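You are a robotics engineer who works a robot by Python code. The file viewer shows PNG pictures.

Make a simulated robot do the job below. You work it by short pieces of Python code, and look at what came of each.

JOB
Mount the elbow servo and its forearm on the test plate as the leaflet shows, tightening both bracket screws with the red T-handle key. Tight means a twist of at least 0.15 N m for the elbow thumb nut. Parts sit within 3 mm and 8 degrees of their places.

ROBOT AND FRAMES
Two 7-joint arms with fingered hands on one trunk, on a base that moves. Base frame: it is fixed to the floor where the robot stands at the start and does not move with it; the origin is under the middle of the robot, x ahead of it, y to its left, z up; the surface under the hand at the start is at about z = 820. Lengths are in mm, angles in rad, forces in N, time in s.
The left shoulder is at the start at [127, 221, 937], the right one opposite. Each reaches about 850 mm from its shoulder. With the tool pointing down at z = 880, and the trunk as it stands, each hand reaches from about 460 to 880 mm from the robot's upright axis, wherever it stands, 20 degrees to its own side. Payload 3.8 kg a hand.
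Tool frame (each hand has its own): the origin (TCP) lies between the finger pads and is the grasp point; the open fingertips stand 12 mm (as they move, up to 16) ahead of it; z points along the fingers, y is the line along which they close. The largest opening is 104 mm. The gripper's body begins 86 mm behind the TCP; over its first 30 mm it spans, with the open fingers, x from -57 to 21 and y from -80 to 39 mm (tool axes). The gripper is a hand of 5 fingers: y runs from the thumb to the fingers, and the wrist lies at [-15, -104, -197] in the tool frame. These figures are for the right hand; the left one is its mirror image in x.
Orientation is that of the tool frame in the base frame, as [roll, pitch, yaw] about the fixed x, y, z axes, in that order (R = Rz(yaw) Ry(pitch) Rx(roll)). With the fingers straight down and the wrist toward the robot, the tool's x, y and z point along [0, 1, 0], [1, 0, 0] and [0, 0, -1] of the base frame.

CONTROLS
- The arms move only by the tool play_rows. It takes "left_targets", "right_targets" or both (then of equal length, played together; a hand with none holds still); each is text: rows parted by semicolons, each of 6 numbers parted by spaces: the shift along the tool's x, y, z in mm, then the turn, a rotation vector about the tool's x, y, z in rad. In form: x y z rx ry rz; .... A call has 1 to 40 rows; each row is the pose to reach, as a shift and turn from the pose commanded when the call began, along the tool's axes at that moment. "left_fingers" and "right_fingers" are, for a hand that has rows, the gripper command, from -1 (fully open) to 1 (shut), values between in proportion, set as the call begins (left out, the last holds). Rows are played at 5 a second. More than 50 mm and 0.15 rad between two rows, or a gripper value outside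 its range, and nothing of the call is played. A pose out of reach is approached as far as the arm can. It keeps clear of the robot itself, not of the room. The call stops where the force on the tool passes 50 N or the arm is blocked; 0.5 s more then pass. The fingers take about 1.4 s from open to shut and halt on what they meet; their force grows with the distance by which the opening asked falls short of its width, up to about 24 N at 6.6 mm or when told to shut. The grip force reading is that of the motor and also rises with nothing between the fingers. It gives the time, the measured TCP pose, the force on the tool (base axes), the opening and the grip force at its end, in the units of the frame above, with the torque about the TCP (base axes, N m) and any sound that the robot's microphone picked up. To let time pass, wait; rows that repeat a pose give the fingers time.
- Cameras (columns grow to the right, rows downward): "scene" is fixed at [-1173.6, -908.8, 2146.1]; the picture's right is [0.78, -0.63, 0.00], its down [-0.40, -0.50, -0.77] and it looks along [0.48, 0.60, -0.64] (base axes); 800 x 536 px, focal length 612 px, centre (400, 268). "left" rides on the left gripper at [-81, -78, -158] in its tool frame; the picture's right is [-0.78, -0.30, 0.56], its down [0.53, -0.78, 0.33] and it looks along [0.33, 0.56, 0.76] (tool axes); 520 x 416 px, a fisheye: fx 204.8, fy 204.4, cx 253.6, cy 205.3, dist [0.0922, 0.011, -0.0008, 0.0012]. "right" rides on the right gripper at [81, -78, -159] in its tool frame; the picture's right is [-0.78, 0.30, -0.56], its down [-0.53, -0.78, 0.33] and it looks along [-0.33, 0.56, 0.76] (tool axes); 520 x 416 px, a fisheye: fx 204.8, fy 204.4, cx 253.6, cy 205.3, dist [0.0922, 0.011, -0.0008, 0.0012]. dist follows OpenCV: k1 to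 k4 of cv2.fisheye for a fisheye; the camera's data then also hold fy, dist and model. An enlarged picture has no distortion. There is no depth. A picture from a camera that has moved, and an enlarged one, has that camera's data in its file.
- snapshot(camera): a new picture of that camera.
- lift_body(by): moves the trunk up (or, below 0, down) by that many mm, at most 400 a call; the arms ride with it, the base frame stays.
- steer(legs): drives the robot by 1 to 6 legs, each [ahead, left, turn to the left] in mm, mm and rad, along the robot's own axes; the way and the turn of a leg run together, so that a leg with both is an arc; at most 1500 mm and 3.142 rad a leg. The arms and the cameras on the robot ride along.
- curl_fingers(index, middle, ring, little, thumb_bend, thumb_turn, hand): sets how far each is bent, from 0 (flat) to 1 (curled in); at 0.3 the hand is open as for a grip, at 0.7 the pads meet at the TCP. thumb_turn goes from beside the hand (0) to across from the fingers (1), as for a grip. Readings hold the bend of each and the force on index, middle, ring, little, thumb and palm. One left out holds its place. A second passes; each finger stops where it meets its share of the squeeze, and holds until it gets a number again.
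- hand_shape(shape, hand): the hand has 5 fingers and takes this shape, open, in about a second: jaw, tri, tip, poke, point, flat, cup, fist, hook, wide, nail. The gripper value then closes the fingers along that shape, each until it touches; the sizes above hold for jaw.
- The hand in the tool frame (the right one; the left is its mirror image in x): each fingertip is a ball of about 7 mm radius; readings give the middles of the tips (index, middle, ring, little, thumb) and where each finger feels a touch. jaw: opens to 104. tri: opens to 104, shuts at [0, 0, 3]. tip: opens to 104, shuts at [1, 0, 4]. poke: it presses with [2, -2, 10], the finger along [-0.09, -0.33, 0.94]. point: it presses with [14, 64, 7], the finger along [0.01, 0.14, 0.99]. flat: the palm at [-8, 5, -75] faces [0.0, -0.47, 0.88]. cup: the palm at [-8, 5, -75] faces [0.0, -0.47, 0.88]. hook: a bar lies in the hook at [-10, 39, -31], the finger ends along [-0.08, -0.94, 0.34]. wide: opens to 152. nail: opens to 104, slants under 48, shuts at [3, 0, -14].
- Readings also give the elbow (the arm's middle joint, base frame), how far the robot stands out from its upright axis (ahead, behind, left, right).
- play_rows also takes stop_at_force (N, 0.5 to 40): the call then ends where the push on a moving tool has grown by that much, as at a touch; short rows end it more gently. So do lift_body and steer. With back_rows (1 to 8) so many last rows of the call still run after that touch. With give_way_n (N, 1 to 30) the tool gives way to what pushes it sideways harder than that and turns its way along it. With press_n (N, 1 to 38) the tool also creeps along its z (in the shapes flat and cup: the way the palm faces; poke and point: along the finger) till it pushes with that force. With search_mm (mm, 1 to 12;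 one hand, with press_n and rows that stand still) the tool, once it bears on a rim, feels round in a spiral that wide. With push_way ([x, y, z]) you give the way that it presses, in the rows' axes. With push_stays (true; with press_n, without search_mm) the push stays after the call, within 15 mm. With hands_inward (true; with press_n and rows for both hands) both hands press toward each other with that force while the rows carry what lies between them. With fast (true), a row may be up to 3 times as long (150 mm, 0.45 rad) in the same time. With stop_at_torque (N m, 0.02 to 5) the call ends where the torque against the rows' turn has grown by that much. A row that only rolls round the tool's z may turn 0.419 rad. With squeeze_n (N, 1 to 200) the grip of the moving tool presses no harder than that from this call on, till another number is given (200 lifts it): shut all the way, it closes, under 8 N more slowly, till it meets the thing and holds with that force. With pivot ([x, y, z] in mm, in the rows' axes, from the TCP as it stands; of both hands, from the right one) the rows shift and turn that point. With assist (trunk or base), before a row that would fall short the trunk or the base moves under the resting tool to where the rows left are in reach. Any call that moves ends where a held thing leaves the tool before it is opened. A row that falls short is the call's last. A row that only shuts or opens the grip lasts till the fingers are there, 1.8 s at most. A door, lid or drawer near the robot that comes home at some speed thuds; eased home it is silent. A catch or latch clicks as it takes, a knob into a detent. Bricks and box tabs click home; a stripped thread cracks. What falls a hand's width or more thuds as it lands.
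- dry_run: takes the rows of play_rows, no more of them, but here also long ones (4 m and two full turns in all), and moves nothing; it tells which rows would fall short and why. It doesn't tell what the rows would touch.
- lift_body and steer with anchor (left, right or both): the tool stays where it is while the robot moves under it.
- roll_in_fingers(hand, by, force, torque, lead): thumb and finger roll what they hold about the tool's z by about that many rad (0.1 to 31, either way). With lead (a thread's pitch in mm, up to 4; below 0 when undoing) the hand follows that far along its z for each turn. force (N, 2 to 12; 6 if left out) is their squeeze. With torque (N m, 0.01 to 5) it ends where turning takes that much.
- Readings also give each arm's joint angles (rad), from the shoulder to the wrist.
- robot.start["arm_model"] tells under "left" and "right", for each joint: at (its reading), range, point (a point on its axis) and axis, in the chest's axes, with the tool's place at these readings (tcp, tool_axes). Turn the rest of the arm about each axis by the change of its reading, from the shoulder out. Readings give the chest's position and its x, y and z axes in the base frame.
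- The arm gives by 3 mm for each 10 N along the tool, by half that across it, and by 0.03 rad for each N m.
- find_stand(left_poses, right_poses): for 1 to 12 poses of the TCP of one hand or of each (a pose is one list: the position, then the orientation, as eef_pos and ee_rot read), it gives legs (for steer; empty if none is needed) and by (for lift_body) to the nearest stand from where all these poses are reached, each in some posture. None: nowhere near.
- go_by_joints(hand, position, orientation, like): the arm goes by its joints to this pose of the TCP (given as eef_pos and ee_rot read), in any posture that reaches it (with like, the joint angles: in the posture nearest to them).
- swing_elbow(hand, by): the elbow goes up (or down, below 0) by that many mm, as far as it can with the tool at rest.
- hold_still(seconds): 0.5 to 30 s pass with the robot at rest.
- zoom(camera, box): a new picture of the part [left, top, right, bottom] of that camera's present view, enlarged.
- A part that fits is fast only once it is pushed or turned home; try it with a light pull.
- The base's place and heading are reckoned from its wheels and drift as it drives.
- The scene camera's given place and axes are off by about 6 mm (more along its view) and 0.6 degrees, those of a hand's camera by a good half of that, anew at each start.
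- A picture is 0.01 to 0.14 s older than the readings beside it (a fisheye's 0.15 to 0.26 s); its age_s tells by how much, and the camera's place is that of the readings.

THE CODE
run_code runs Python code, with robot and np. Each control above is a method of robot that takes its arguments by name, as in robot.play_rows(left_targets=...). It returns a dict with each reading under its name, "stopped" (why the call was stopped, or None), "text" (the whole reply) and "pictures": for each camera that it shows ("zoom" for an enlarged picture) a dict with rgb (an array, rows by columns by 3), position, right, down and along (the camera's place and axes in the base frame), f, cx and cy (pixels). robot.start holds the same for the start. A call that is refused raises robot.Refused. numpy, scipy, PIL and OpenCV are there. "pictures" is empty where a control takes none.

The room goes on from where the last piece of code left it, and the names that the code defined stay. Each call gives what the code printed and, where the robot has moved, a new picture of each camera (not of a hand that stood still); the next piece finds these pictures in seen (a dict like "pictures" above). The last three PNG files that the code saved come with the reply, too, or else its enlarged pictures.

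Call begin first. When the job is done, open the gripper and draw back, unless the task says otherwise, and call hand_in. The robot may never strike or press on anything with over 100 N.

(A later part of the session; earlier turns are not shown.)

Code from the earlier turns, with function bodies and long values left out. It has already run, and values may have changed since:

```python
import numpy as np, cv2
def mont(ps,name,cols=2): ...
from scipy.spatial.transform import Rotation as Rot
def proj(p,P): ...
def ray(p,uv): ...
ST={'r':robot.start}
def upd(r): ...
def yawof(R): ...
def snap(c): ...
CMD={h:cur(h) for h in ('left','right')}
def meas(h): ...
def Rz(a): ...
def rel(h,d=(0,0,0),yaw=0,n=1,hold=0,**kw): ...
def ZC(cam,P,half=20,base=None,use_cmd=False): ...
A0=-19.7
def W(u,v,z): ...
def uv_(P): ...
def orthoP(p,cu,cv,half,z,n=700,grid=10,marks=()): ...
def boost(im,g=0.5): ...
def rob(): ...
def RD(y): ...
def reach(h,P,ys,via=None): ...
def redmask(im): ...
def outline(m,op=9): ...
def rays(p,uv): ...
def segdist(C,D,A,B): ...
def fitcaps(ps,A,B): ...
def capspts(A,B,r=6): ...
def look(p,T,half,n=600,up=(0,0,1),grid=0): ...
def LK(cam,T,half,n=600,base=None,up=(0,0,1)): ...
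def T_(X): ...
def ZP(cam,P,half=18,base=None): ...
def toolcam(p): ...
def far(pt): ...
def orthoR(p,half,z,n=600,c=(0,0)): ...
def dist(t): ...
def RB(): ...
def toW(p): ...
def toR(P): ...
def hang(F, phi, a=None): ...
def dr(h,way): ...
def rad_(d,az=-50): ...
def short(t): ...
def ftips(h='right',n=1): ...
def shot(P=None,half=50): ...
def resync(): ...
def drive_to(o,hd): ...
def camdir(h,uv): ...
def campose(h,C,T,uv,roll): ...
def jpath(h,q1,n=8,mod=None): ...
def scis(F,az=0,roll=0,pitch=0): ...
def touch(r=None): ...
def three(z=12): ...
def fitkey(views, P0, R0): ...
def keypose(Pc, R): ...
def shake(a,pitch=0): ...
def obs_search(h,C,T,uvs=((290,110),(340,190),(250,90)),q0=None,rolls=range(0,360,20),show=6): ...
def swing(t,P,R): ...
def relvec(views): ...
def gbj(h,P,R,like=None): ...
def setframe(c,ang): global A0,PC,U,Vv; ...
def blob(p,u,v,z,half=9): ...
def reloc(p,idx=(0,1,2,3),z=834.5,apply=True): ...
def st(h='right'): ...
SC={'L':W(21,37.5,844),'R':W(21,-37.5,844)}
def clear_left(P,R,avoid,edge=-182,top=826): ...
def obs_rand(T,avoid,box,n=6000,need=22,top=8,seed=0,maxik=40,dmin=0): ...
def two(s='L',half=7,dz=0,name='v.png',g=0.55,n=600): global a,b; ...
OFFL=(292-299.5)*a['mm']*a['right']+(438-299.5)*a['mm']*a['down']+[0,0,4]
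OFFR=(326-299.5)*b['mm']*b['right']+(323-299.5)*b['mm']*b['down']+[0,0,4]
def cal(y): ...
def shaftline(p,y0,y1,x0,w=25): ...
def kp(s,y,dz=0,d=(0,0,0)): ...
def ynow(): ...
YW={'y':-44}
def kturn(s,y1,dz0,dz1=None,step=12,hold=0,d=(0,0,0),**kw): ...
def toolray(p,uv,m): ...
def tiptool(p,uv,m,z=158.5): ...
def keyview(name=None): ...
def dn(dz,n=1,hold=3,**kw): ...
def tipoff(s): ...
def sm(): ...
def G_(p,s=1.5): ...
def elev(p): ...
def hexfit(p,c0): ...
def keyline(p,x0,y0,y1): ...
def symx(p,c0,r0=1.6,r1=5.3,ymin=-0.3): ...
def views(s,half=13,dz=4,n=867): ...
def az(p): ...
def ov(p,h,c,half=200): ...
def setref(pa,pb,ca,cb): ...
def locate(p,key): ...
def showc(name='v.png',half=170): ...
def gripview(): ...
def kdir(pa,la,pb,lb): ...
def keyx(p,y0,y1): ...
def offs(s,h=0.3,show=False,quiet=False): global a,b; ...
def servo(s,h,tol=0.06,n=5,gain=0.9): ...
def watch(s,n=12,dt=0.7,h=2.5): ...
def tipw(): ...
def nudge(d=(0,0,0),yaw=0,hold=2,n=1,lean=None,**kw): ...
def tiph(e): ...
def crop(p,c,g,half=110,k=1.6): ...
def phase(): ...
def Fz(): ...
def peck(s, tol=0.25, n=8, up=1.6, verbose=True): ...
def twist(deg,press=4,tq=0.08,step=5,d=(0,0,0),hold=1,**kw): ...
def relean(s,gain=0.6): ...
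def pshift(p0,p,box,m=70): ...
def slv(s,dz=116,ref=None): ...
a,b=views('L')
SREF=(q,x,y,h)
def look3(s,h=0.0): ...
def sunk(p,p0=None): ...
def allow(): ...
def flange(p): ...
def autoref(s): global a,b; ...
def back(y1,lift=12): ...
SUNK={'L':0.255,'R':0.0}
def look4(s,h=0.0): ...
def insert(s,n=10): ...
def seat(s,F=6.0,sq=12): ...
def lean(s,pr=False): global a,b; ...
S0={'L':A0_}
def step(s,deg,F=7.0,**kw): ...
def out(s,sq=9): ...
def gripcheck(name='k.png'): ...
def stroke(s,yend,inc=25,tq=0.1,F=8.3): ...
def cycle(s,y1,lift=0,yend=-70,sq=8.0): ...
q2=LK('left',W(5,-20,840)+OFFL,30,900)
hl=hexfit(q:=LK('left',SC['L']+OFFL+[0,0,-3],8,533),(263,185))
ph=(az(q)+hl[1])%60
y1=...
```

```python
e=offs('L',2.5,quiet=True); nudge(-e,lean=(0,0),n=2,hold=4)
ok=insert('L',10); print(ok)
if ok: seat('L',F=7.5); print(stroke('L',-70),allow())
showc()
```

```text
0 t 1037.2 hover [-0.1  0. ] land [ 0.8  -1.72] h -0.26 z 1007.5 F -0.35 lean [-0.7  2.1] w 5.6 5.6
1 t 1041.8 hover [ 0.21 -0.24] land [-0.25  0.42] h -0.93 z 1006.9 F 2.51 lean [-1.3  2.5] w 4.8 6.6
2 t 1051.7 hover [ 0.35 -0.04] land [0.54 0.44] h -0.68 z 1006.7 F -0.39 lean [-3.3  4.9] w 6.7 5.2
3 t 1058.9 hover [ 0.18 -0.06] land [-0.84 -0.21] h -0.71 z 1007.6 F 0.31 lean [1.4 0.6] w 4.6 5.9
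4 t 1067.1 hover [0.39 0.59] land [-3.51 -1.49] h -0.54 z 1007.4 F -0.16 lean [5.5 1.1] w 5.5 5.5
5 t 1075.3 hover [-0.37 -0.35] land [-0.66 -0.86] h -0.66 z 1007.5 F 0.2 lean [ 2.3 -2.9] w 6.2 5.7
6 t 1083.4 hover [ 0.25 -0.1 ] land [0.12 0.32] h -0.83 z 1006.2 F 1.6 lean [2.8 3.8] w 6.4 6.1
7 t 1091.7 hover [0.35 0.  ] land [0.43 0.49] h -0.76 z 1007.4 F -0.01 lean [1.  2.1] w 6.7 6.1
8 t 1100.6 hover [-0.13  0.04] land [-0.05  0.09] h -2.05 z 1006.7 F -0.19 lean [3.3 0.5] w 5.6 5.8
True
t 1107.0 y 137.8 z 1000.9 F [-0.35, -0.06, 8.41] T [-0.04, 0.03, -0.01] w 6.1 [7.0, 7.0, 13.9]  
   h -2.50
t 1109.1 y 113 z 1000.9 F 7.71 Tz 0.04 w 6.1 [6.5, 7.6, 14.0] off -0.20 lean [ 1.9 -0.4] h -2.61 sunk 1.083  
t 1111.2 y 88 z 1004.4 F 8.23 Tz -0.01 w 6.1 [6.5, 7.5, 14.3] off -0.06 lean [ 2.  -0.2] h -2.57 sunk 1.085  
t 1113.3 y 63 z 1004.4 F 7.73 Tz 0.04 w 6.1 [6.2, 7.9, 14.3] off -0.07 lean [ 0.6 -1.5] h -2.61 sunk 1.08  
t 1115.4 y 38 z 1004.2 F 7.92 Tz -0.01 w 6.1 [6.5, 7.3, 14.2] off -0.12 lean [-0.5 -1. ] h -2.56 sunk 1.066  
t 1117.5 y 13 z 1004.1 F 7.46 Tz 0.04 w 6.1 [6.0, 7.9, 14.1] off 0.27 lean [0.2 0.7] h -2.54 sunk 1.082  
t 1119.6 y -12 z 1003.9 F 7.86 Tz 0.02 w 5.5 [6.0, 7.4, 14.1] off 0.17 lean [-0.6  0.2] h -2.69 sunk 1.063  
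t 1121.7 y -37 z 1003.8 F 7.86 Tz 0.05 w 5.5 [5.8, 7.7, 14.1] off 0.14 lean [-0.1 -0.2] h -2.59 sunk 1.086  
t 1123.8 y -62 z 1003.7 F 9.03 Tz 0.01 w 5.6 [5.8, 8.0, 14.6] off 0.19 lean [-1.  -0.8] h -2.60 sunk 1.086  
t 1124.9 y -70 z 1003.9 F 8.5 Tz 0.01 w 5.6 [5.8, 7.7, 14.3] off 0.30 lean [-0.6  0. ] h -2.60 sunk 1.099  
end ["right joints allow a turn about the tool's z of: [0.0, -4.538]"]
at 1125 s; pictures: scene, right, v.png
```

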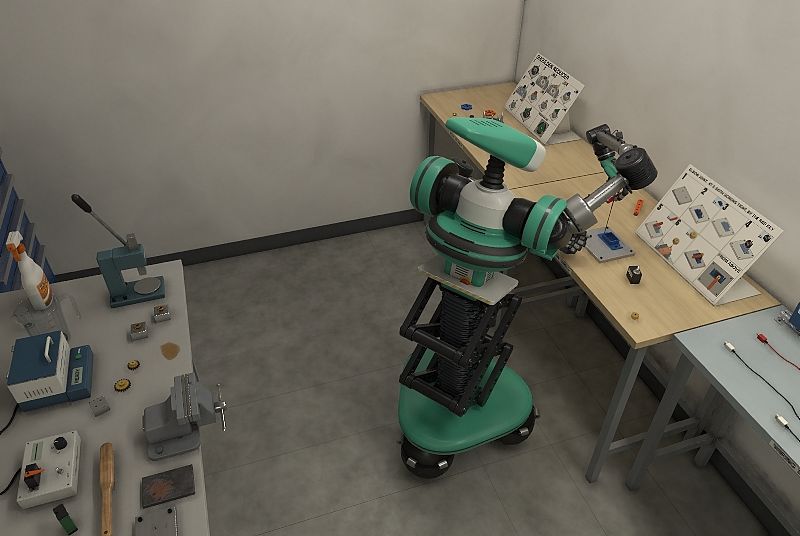

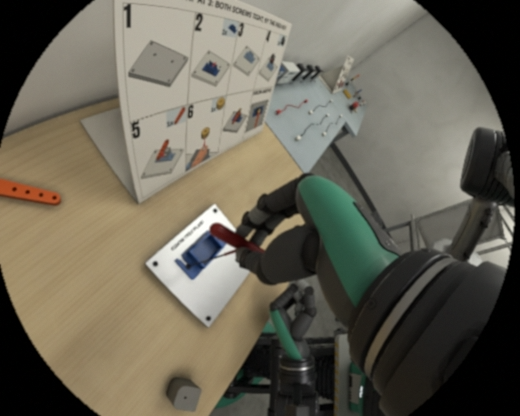

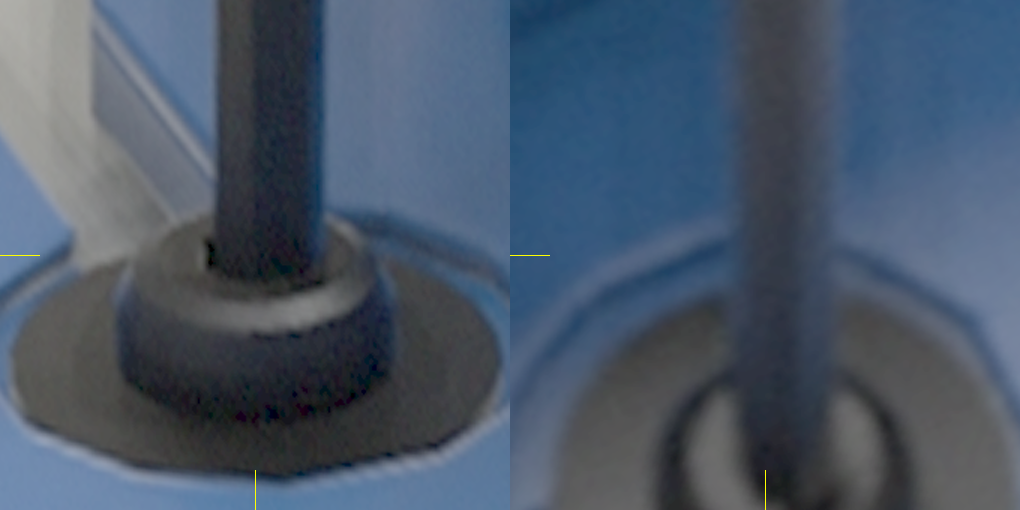

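```python
ph=out('L',sq=7)
q=LK('left',SC['L']+OFFL+[0,0,-3],8,800); q2=LK('right',SC['L']+OFFR+[0,0,-3],10,800)
hl=hexfit(q,flange(q)); print((az(q)+hl[1])%60,hl[2]); hl=hexfit(q2,flange(q2)); print((az(q2)+hl[1])%60,hl[2])
mont([boost(q['rgb'],0.5),boost(q2['rgb'],0.6)],'v.png')
```

```text
t 1128.6 y -70.0 z 1007.3 F [-0.12, -0.1, -0.23] T [-0.03, 0.01, 0.0] w 5.5 [3.2, 3.5, 6.7]  
   off l 1.28 lean [-0.6  1.1] (views 83 deg apart) w 2.20 1.87
phase 43.5 apothem 1.47 sunk 1.046 h 0.80 z 1007.3
12.364398034155698 1.0577519616196283
17.59300395270489 1.2521540591117968
at 1129 s; pictures: scene, right, v.png
```

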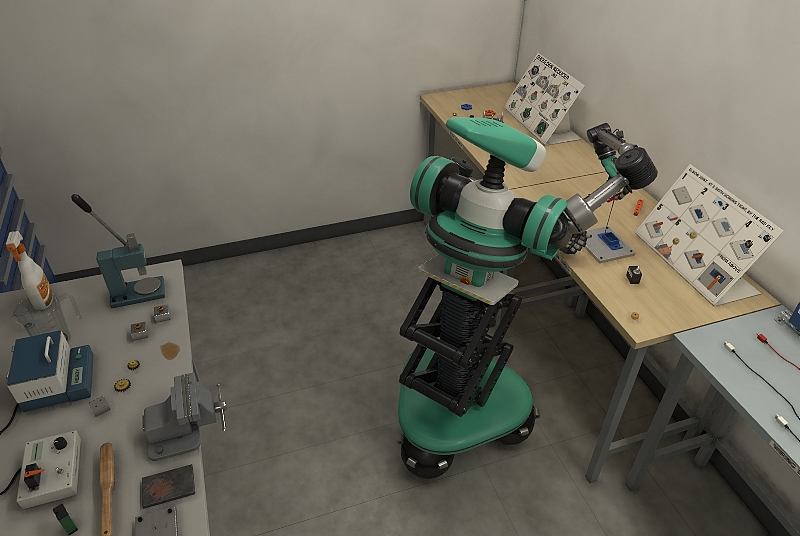

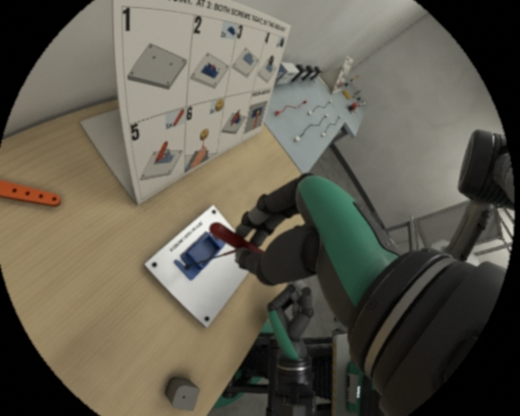

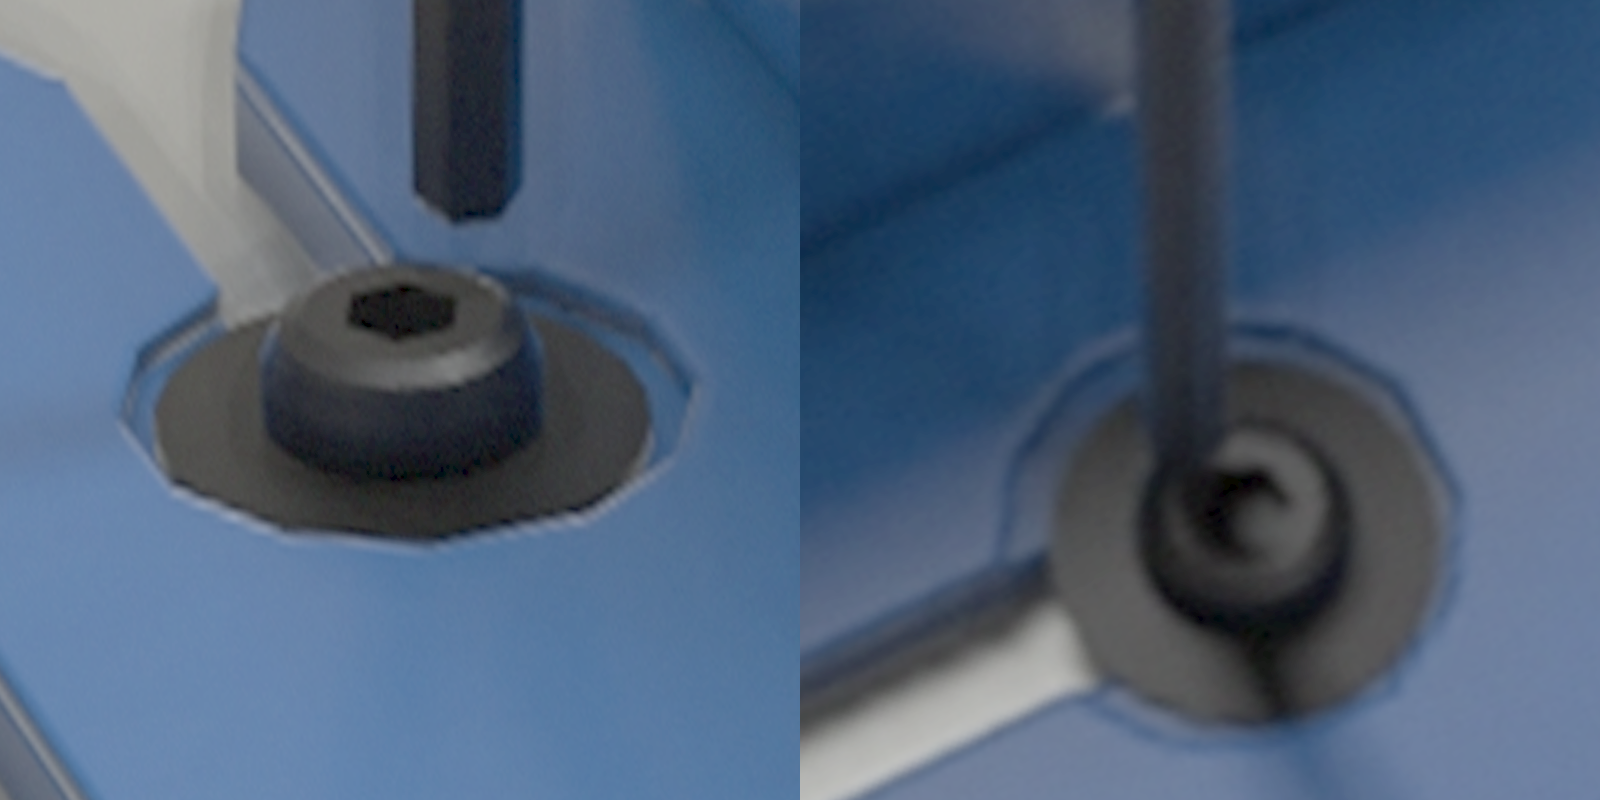

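```python
r=robot.snapshot(camera='scene'); r2=robot.snapshot(camera='scene'); print(r.get('right_wrist_torque'),r2.get('right_wrist_torque'),r.get('time_s'),r2.get('time_s'))
def enter(s,y1,lift=12,sq=6.0,n=12):
    back(y1,lift); ph=autoref(s)
    la=keyline(a,keyx(a,20,100),10,110); lb=keyline(b,keyx(b,100,300),20,300); ca,cb=ST['c']
    ea=(np.polyval(la[0],60)-ca[0])*a['mm']; eb=(np.polyval(lb[0],cb[1]-150)-cb[0])*b['mm']
    e=np.r_[np.linalg.solve(np.array([a['right'][:2],b['right'][:2]]),[ea,eb]),0]; print('first offset',e.round(1))
    if np.linalg.norm(e)>9: return False
    nudge(-e,hold=0); nudge([0,0,-8.5],n=2,hold=4,squeeze_n=sq)
    e=offs(s,3,quiet=True)
    if np.linalg.norm(ST['up'][:2])>2.5 and np.linalg.norm(e)<6: nudge(-e,lean=(0,0),n=2,hold=4)
    return insert(s,n)
ok=enter('L',126); print(ok); showc()
```

```text
None None None None
t 1134.7 y 126.0 z 1019.3 F [-0.28, -0.31, 0.08] T [0.01, -0.03, -0.03] w 6.5 [3.0, 3.3, 6.4]  
[430.   567.09] [433.   571.23]
socket phase 12.5 12.0 apothem -16.9 -12.42 [433.6  576.83] [426.69 576.33] 425.6920577697142
first offset [-0.7 -2.8  0. ]
1 t 1148.8 hover [-0.18 -0.35] land [-0.16 -3.63] h -0.58 z 1006.0 F -0.39 lean [3.5 4.4] w 4.4 5.6
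2 t 1158.6 hover [-0.37 -0.28] land [-0.06 -0.32] h -0.92 z 1004.5 F 2.18 lean [2.5 2.3] w 5.3 6.6
3 t 1168.9 hover [0.43 0.01] land [-0.09  0.02] h -2.38 z 1003.9 F 0.09 lean [ 3.  -0.1] w 5.3 6.3
True
at 1169 s; pictures: scene, right, v.png
```

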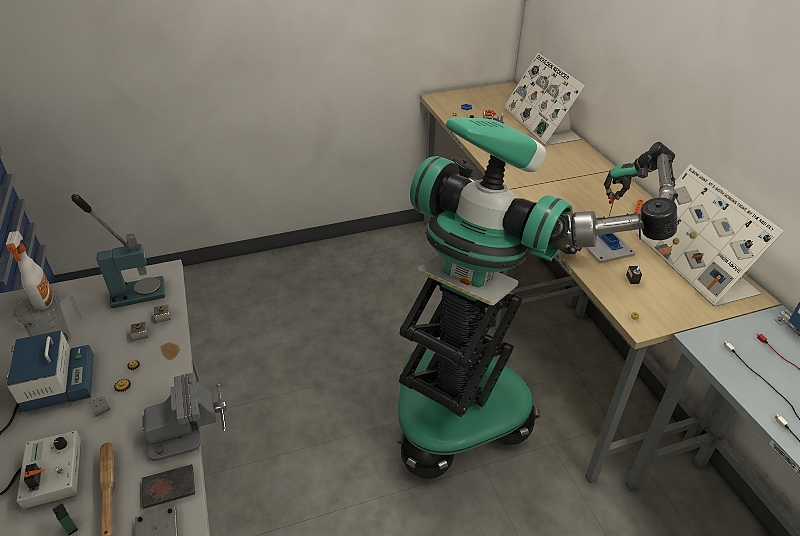

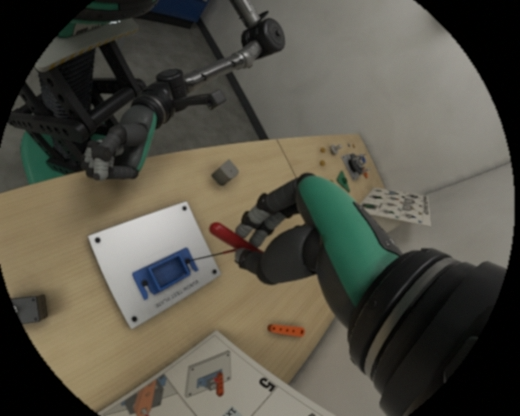

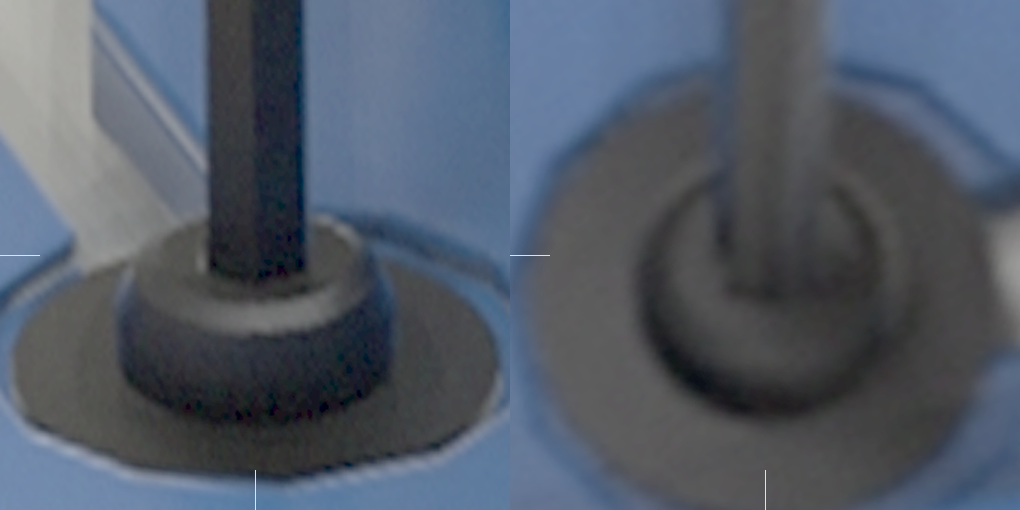

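```python
def tsample(n=8):
    T=[];D=[];F=[]
    for i in range(n):
        r=upd(robot.play_rows(right_targets='0 0 0 0 0 0')); T.append(r['right_wrist_torque'][2]); ff=r['right_finger forces']; D.append(ff[1]-ff[0]); F.append(r['right_force'][2])
    a_=views(CUR['s'])[0]
    print('   t',r['time_s'],'y %.0f'%YW['y'],'z %.1f'%CMD['right'][0][2],'F %.1f'%np.mean(F),'Tz %.3f'%np.mean(T),'mid-idx %.2f'%np.mean(D),'thumb',ff[4],'w',r['right_grip_width'],'h %.2f'%slv(CUR['s'],ref=SREF),'sunk',sunk(a_,S0[CUR['s']]),r.get('heard') or '')
    return np.mean(T)
CUR={'s':'L'}
def push(F,sq=None,n=8):
    if sq: nudge([0,0,-0.3],hold=3,squeeze_n=sq)
    for i in range(n):
        if Fz()>F-0.7: break
        nudge([0,0,-min(1.5,max(0.6,(F-Fz())*0.25))],hold=3)
nudge([0,0,-1],hold=3); push(8,12); tsample(8)
step('L',15,F=8); tsample(8)
push(14,18); tsample(5)
step('L',15,F=14); tsample(8)
P,R=meas('right'); g=LK('left',P+R@[0,0,0],40,510); mont([g],'k.png',1)
```

```text
t 1177.6 y 126 z 1004.0 F 8.1 Tz 0.010 mid-idx 0.27 thumb 14.0 w 5.8 h -2.63 sunk 1.015 
t 1179.1 y 111 z 1004.1 F 8.4 Tz 0.02 w 5.9 [6.0, 8.3, 14.1] off 0.28 lean [2.8 0.4] h -2.62 sunk 1.011  
   t 1181.5 y 111 z 1004.1 F 8.6 Tz 0.013 mid-idx 1.82 thumb 14.1 w 5.9 h -2.63 sunk 1.024 
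   t 1186.6 y 111 z 1000.9 F 13.2 Tz 0.012 mid-idx 0.70 thumb 20.4 w 4.3 h -2.82 sunk 1.016 
t 1188.1 y 96 z 1000.7 F 13.48 Tz 0.04 w 4.2 [9.6, 10.9, 20.3] off 0.23 lean [ 0.4 -0.4] h -2.79 sunk 1.024  
   t 1190.7 y 96 z 1000.7 F 13.1 Tz 0.001 mid-idx 0.51 thumb 20.3 w 4.9 h -2.81 sunk 1.021
at 1191 s; pictures: scene, right, k.png
```

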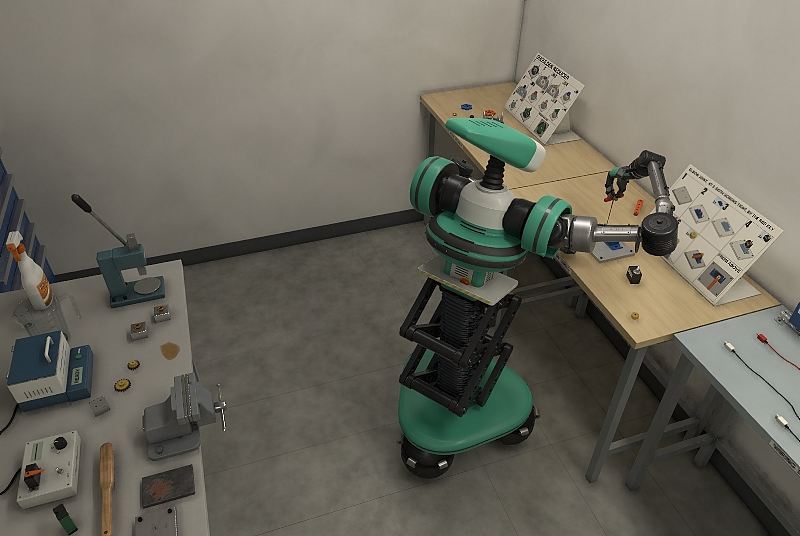

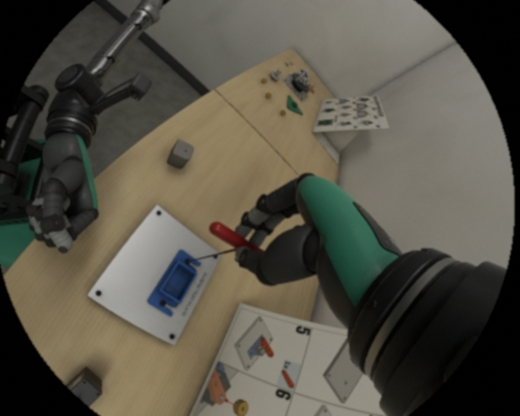

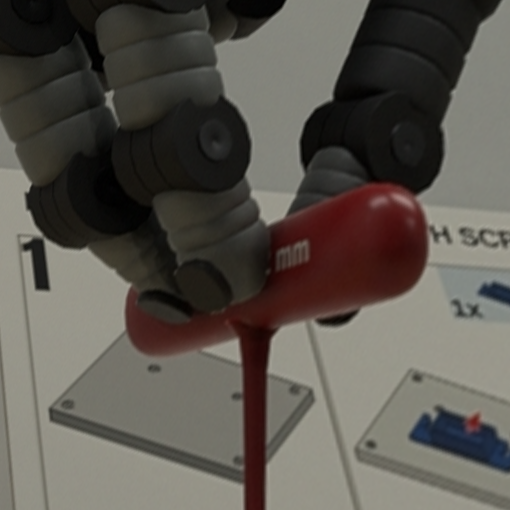

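```python
step('L',15,F=13)
nudge([0,0,2.0],n=2,hold=3,squeeze_n=12); sm()
ph=out('L',sq=7); nudge([0,0,3],hold=3)
q=LK('left',SC['L']+OFFL+[0,0,-3],8,800); q2=LK('right',SC['L']+OFFR+[0,0,-3],10,800)
hl=hexfit(q,flange(q)); print((az(q)+hl[1])%60,hl[2]); hl=hexfit(q2,flange(q2)); print((az(q2)+hl[1])%60,hl[2])
mont([boost(q['rgb'],0.5),boost(q2['rgb'],0.6)],'v.png'); print(ST['r'].keys())
```

```text
t 1192.2 y 81 z 1000.5 F 11.76 Tz 0.05 w 4.9 [9.2, 11.5, 20.8] off 0.00 lean [ 0.9 -0.1] h -2.72 sunk 1.03  
t 1193.3 y 81.0 z 1002.5 F [-0.15, -0.37, 9.77] T [-0.03, 0.03, 0.0] w 4.7 [6.4, 7.8, 14.6]  
t 1196.7 y 81.0 z 1011.5 F [-0.12, 0.14, 0.19] T [0.0, 0.02, 0.01] w 4.2 [3.2, 3.4, 6.8]  
   off l 1.22 lean [ 1.8 -0.1] (views 52 deg apart) w 1.98 1.79
phase 24.4 apothem 1.34 sunk 0.984 h -0.74 z 1011.5
8.61747588651059 1.0552370907693467
0.7455726719250606 1.697463509160079
dict_keys(['stopped', 'text', 'time_s', 'left_eef_pos', 'left_ee_rot', 'left_force', 'left_mean force', 'left_wrist_torque', 'left_grip_width', 'left_gripper_force', 'left_shape', 'left_bend', 'left_finger forces', 'left_fingertips', 'left_joint angles', 'left_elbow', 'right_eef_pos', 'right_ee_rot', 'right_force', 'right_mean force', 'right_wrist_torque', 'right_grip_width', 'right_gripper_force', 'right_shape', 'right_bend', 'right_finger forces', 'right_fingertips', 'right_touch', 'right_joint angles', 'right_elbow', "right joints allow a turn about the tool's z of", 'trunk travel left (down, up)', 'robot x, y, heading', 'stands out', 'chest position', 'chest axes', 'pictures'])
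at 1198 s; pictures: scene, right, v.png
```

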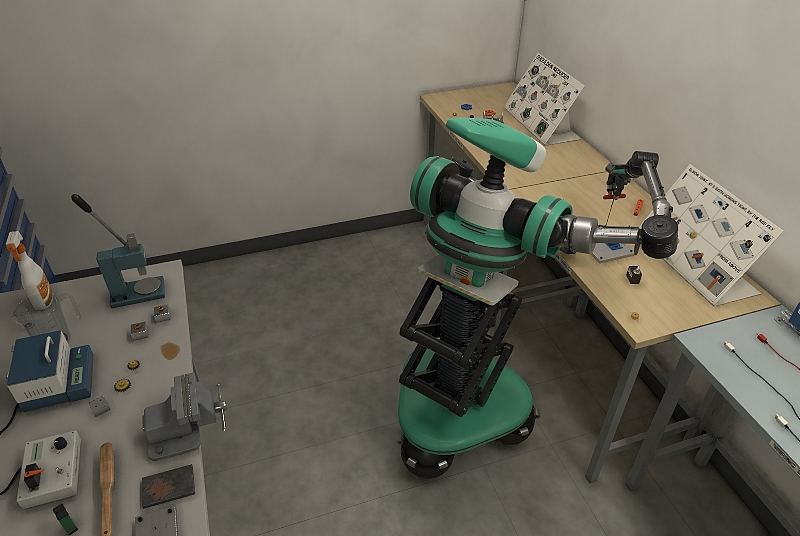

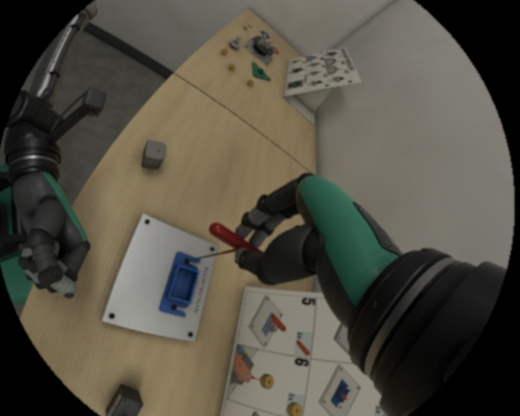

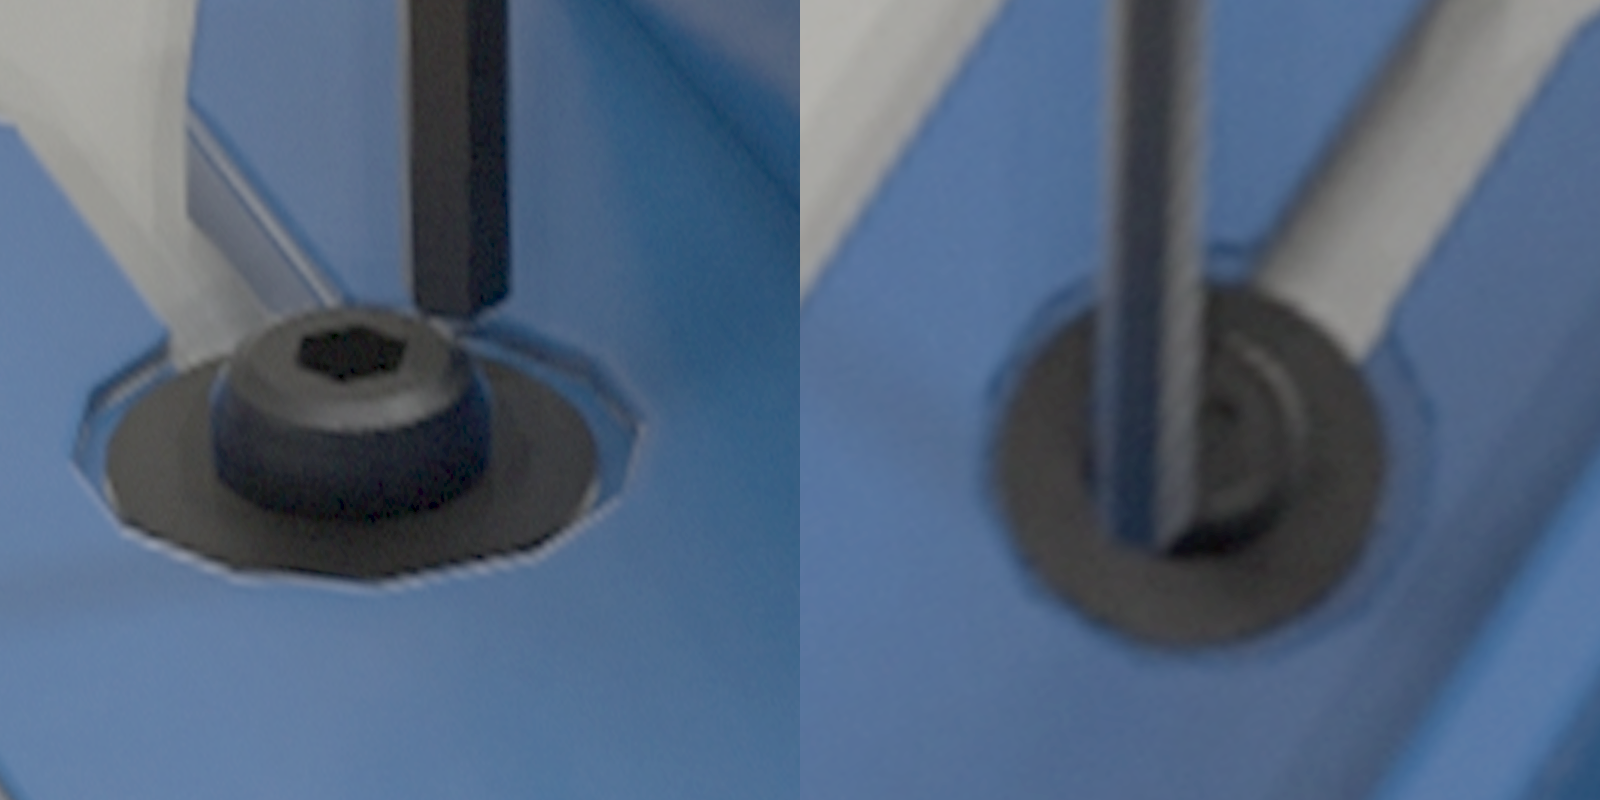

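```python
print(meas('right')[0],CMD['right'][0],slv('L',ref=SREF))
nudge([0,0,9],n=2,hold=0); nudge(yaw=69-YW['y'],n=2,hold=4)
Ms=[meas('right')]; print(Ms[0][0]-CMD['right'][0],Rot.from_matrix(Ms[0][1]@CMD['right'][1].T).as_rotvec()*1000)
resync(); print(CMD['right'][1][:,2], yawof(CMD['right'][1])-A0)
gripcheck()
```

```text
[ 519.8   -0.7 1008.9] [ 518.75   -0.11 1014.55] 2.0066801456935215
[ 0.74 -0.57 -5.25] [-3.6   2.    4.43]
[ 0.05 -0.02 -1.  ] 69.4472743716096
1199.6 [-0.4, 0.2, 0.2] [0.01, 0.0, -0.01] w 4.2 [3.3, 3.5, 0.1, 0.0, 6.8, 0.1] [[9.5, 9.6, 4.2], [-8.5, 9.3, 5.3], [-24.7, -4.9, -65.3], [0.1, -12.6, 3.0]] ['right_touch: [[9.9, 4.1, 5.6], [-9.1, 4.6, 4.9], -, -, [1.0, -7.0, 4.2]]']
at 1200 s; pictures: scene, right, k.png
```

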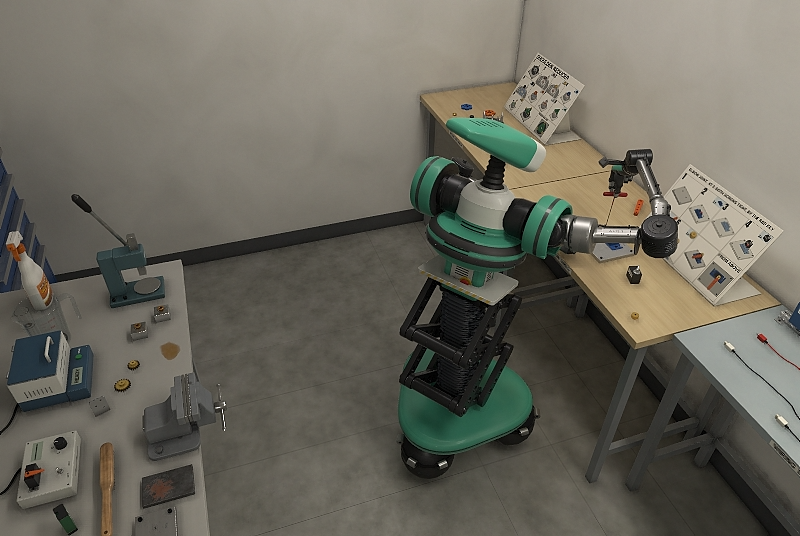

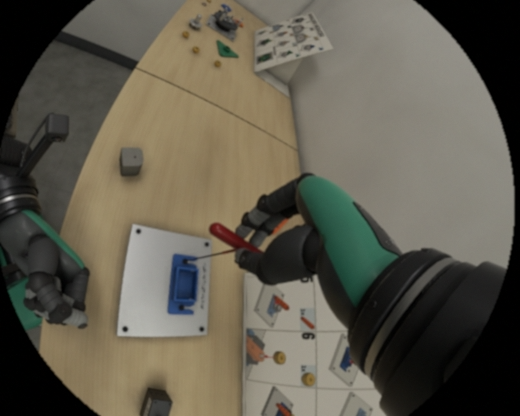

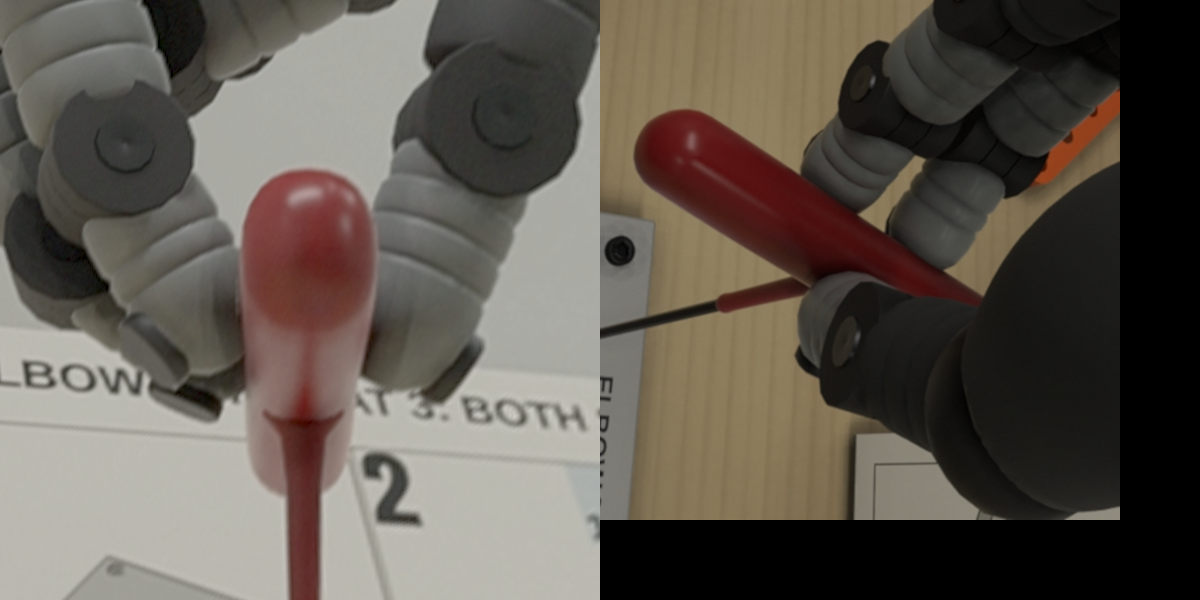

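```python
p=snap('left'); im=cv2.rotate(p['rgb'],cv2.ROTATE_90_COUNTERCLOCKWISE)
z1=robot.zoom(camera='left',box=[250,20,390,170])['pictures']['zoom']; z2=robot.zoom(camera='left',box=[305,85,375,150])['pictures']['zoom']
mont([cv2.resize(cv2.rotate(boost(z['rgb'],0.8),cv2.ROTATE_90_COUNTERCLOCKWISE),(850,850),interpolation=cv2.INTER_CUBIC) for z in (z1,z2)],'v.png')
```

```text
at 1200 s; pictures: v.png
```

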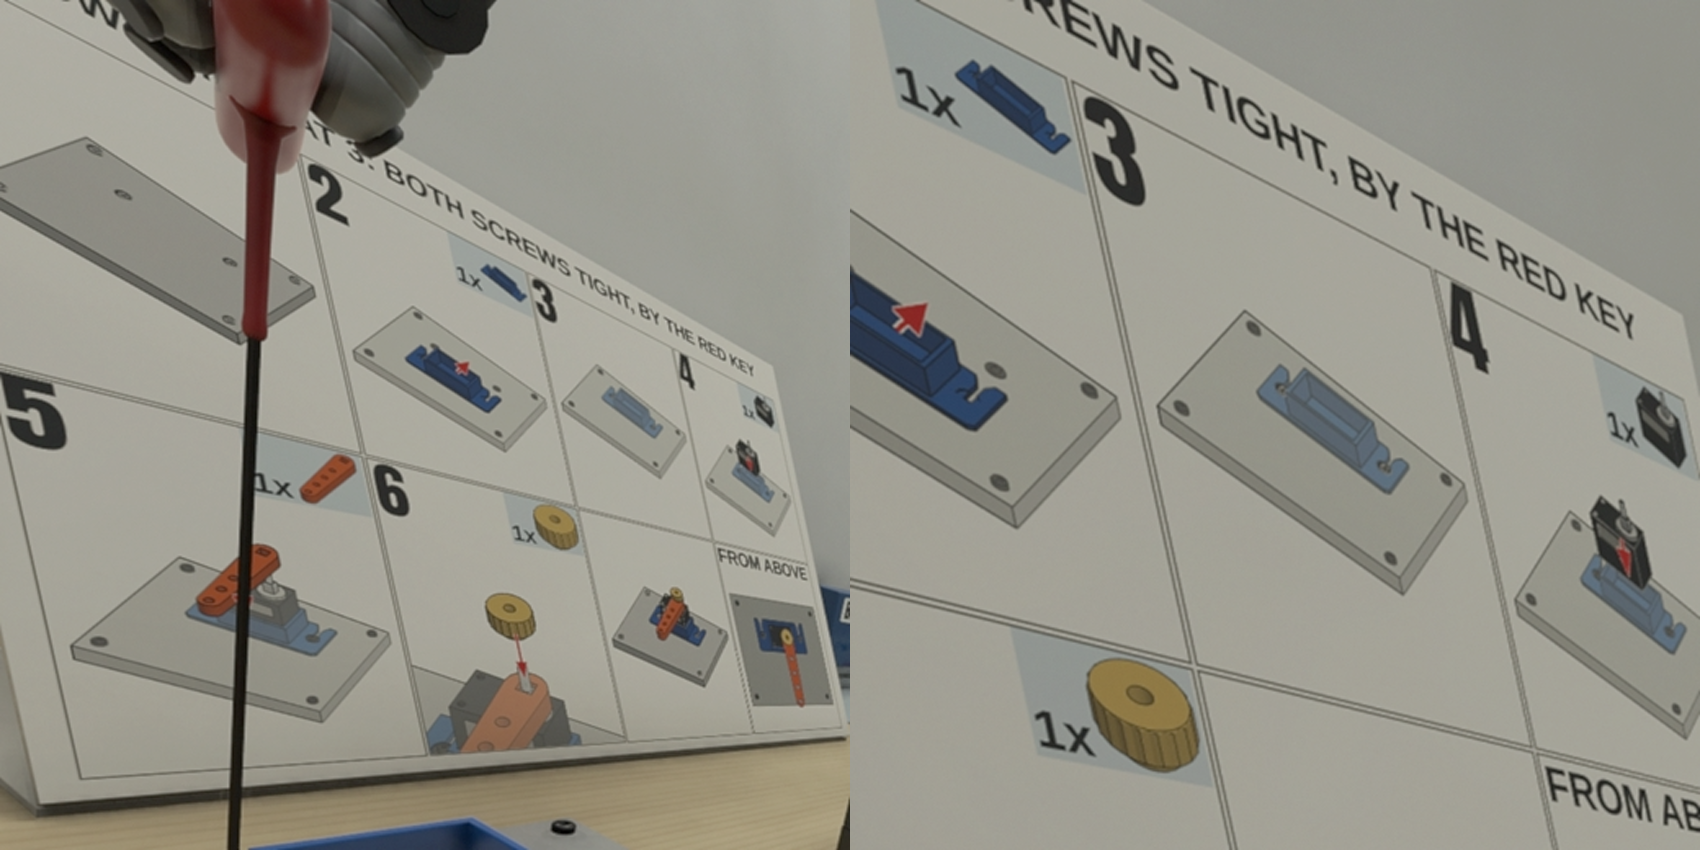

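```python
def zbox(z,x,y,h,cam='left'):
    # x,y in the rotated 850 px picture of z
    H,Wd=z['rgb'].shape[:2]; u=(1-y/850)*Wd; v=x/850*H
    P=z['position']+ray(z,(u,v))*400; c=proj(p,P)
    q=robot.zoom(camera=cam,box=[int(c[0]-h),int(c[1]-h),int(c[0]+h),int(c[1]+h)])['pictures']['zoom']
    return cv2.resize(cv2.rotate(boost(q['rgb'],0.8),cv2.ROTATE_90_COUNTERCLOCKWISE),(560,560),interpolation=cv2.INTER_CUBIC)
mont([zbox(z1,622,415,9),zbox(z1,270,620,15),zbox(z1,785,640,9),zbox(z1,175,228,16),zbox(z1,460,380,12),zbox(z1,672,620,9)],'v.png',3)
```

```text
at 1200 s; pictures: v.png
```

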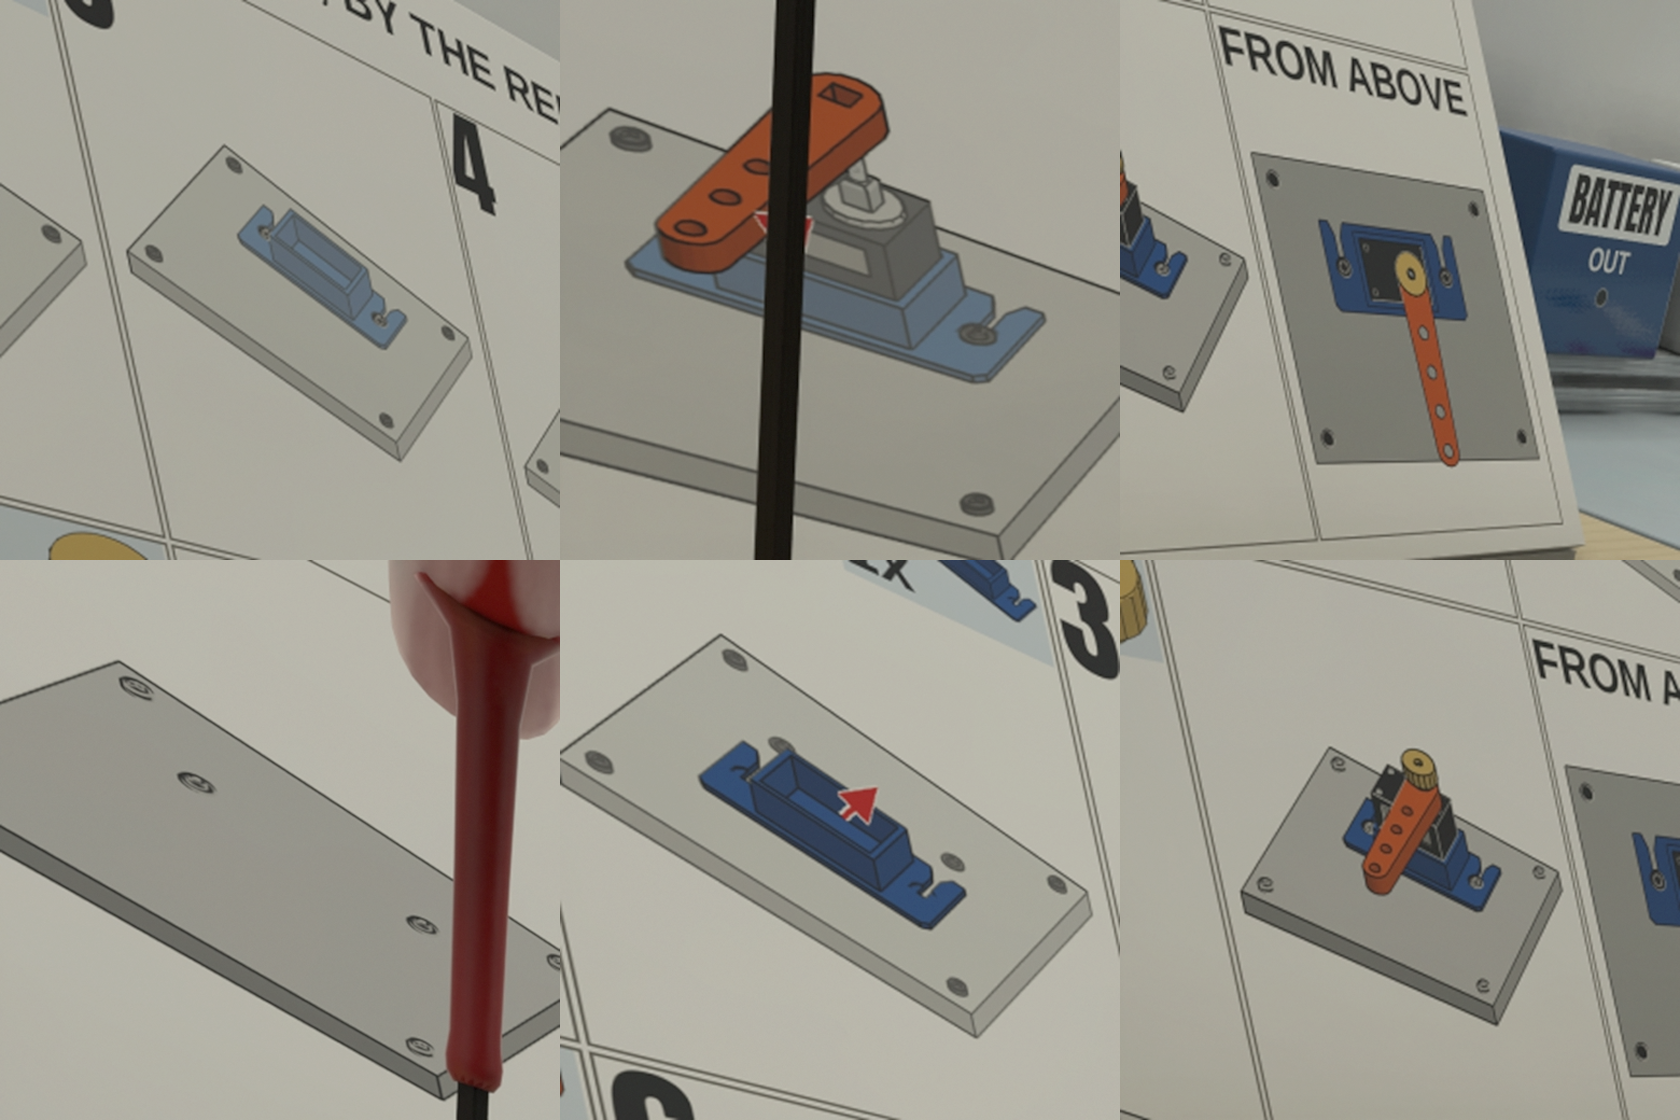

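```python
YW['y']=69.4; SUNK['L']=1.06
ok=enter('L',122,lift=3); print(ok)
def probe(deg,tq,stepdeg=4,**kw):
    y0=YW['y']; R0=meas('right')[1]; C0=CMD['right']; u0=ST['up'].copy(); X=tipw()
    r=nudge(yaw=-deg,n=max(1,int(np.ceil(abs(deg)/stepdeg))),hold=0,stop_at_torque=tq,**kw)
    got=np.degrees(Rot.from_matrix(meas('right')[1]@R0.T).as_rotvec()[2]); ff=r['right_finger forces']
    if r.get('stopped'):
        YW['y']=y0+got; Q=Rz(got); CMD['right']=(X+Q@(C0[0]-X),Q@C0[1]); ST['up']=Q@u0
    print('t',r['time_s'],'asked',-deg,'got %.1f'%got,'tq',tq,'F',r['right_force'][2],'Tz',r['right_wrist_torque'][2],[ff[i] for i in (0,1,4)],r.get('heard') or '',r.get('stopped'))
    return r
if ok:
    nudge([0,0,-1],hold=3); push(10,14); relean('L'); tsample(3)
    for tq in (0.025,0.04,0.06): probe(20,tq)
    relean('L'); tsample(3)
showc()
```

```text
t 1202.1 y 122.0 z 1021.3 F [-0.13, -0.01, -0.09] T [0.02, -0.02, -0.01] w 4.5 [3.0, 3.9, 7.1]  
[395.   596.86] [414.   513.49]
socket phase 8.6 12.0 apothem -19.29 -11.8 [398.5 606.7] [412.19 523.3 ] 411.18715962459976
first offset [-3.4 -1.2  0. ]
0 t 1211.4 hover [-0.1  -0.16] land [-0.38  0.08] h -2.41 z 1005.2 F 0.5 lean [-1.9 -3.5] w 3.5 5.8
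True
Traceback (most recent call last):
  File "code157", line 12, in <module>
    nudge([0,0,-1],hold=3); push(10,14); relean('L'); tsample(3)
                                                      ~~~~~~~^^^
  File "code152", line 6, in tsample
    print('   t',r['time_s'],'y %.0f'%YW['y'],'z %.1f'%CMD['right'][0][2],'F %.1f'%np.mean(F),'Tz %.3f'%np.mean(T),'mid-idx %.2f'%np.mean(D),'thumb',ff[4],'w',r['right_grip_width'],'h %.2f'%slv(CUR['s'],ref=SREF),'sunk',sunk(a_,S0[CUR['s']]),r.get('heard') or '')
                                                                                                                                                                                                                            ~~~~^^^^^^^^^^^^^^^^^
  File "code135", line 3, in sunk
    h=pshift(p0,p,(300,580,470,668)); s=pshift(p0,p,(130,380,300,520)); c=pshift(p0,p,(470,240,580,380))
                                                                          ~~~~~~^^^^^^^^^^^^^^^^^^^^^^^^
  File "code127", line 5, in pshift
    return np.array([i+sub(*S[j,i-1:i+2])-m,j+sub(*S[j-1:j+2,i])-m]),S.max()
                       ~~~^^^^^^^^^^^^^^^
TypeError: pshift.<locals>.<lambda>() missing 1 required positional argument: 'c_'
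at 1220 s; pictures: scene, right, 4125_zoom.png, 4127_zoom.png, 4129_zoom.png
```

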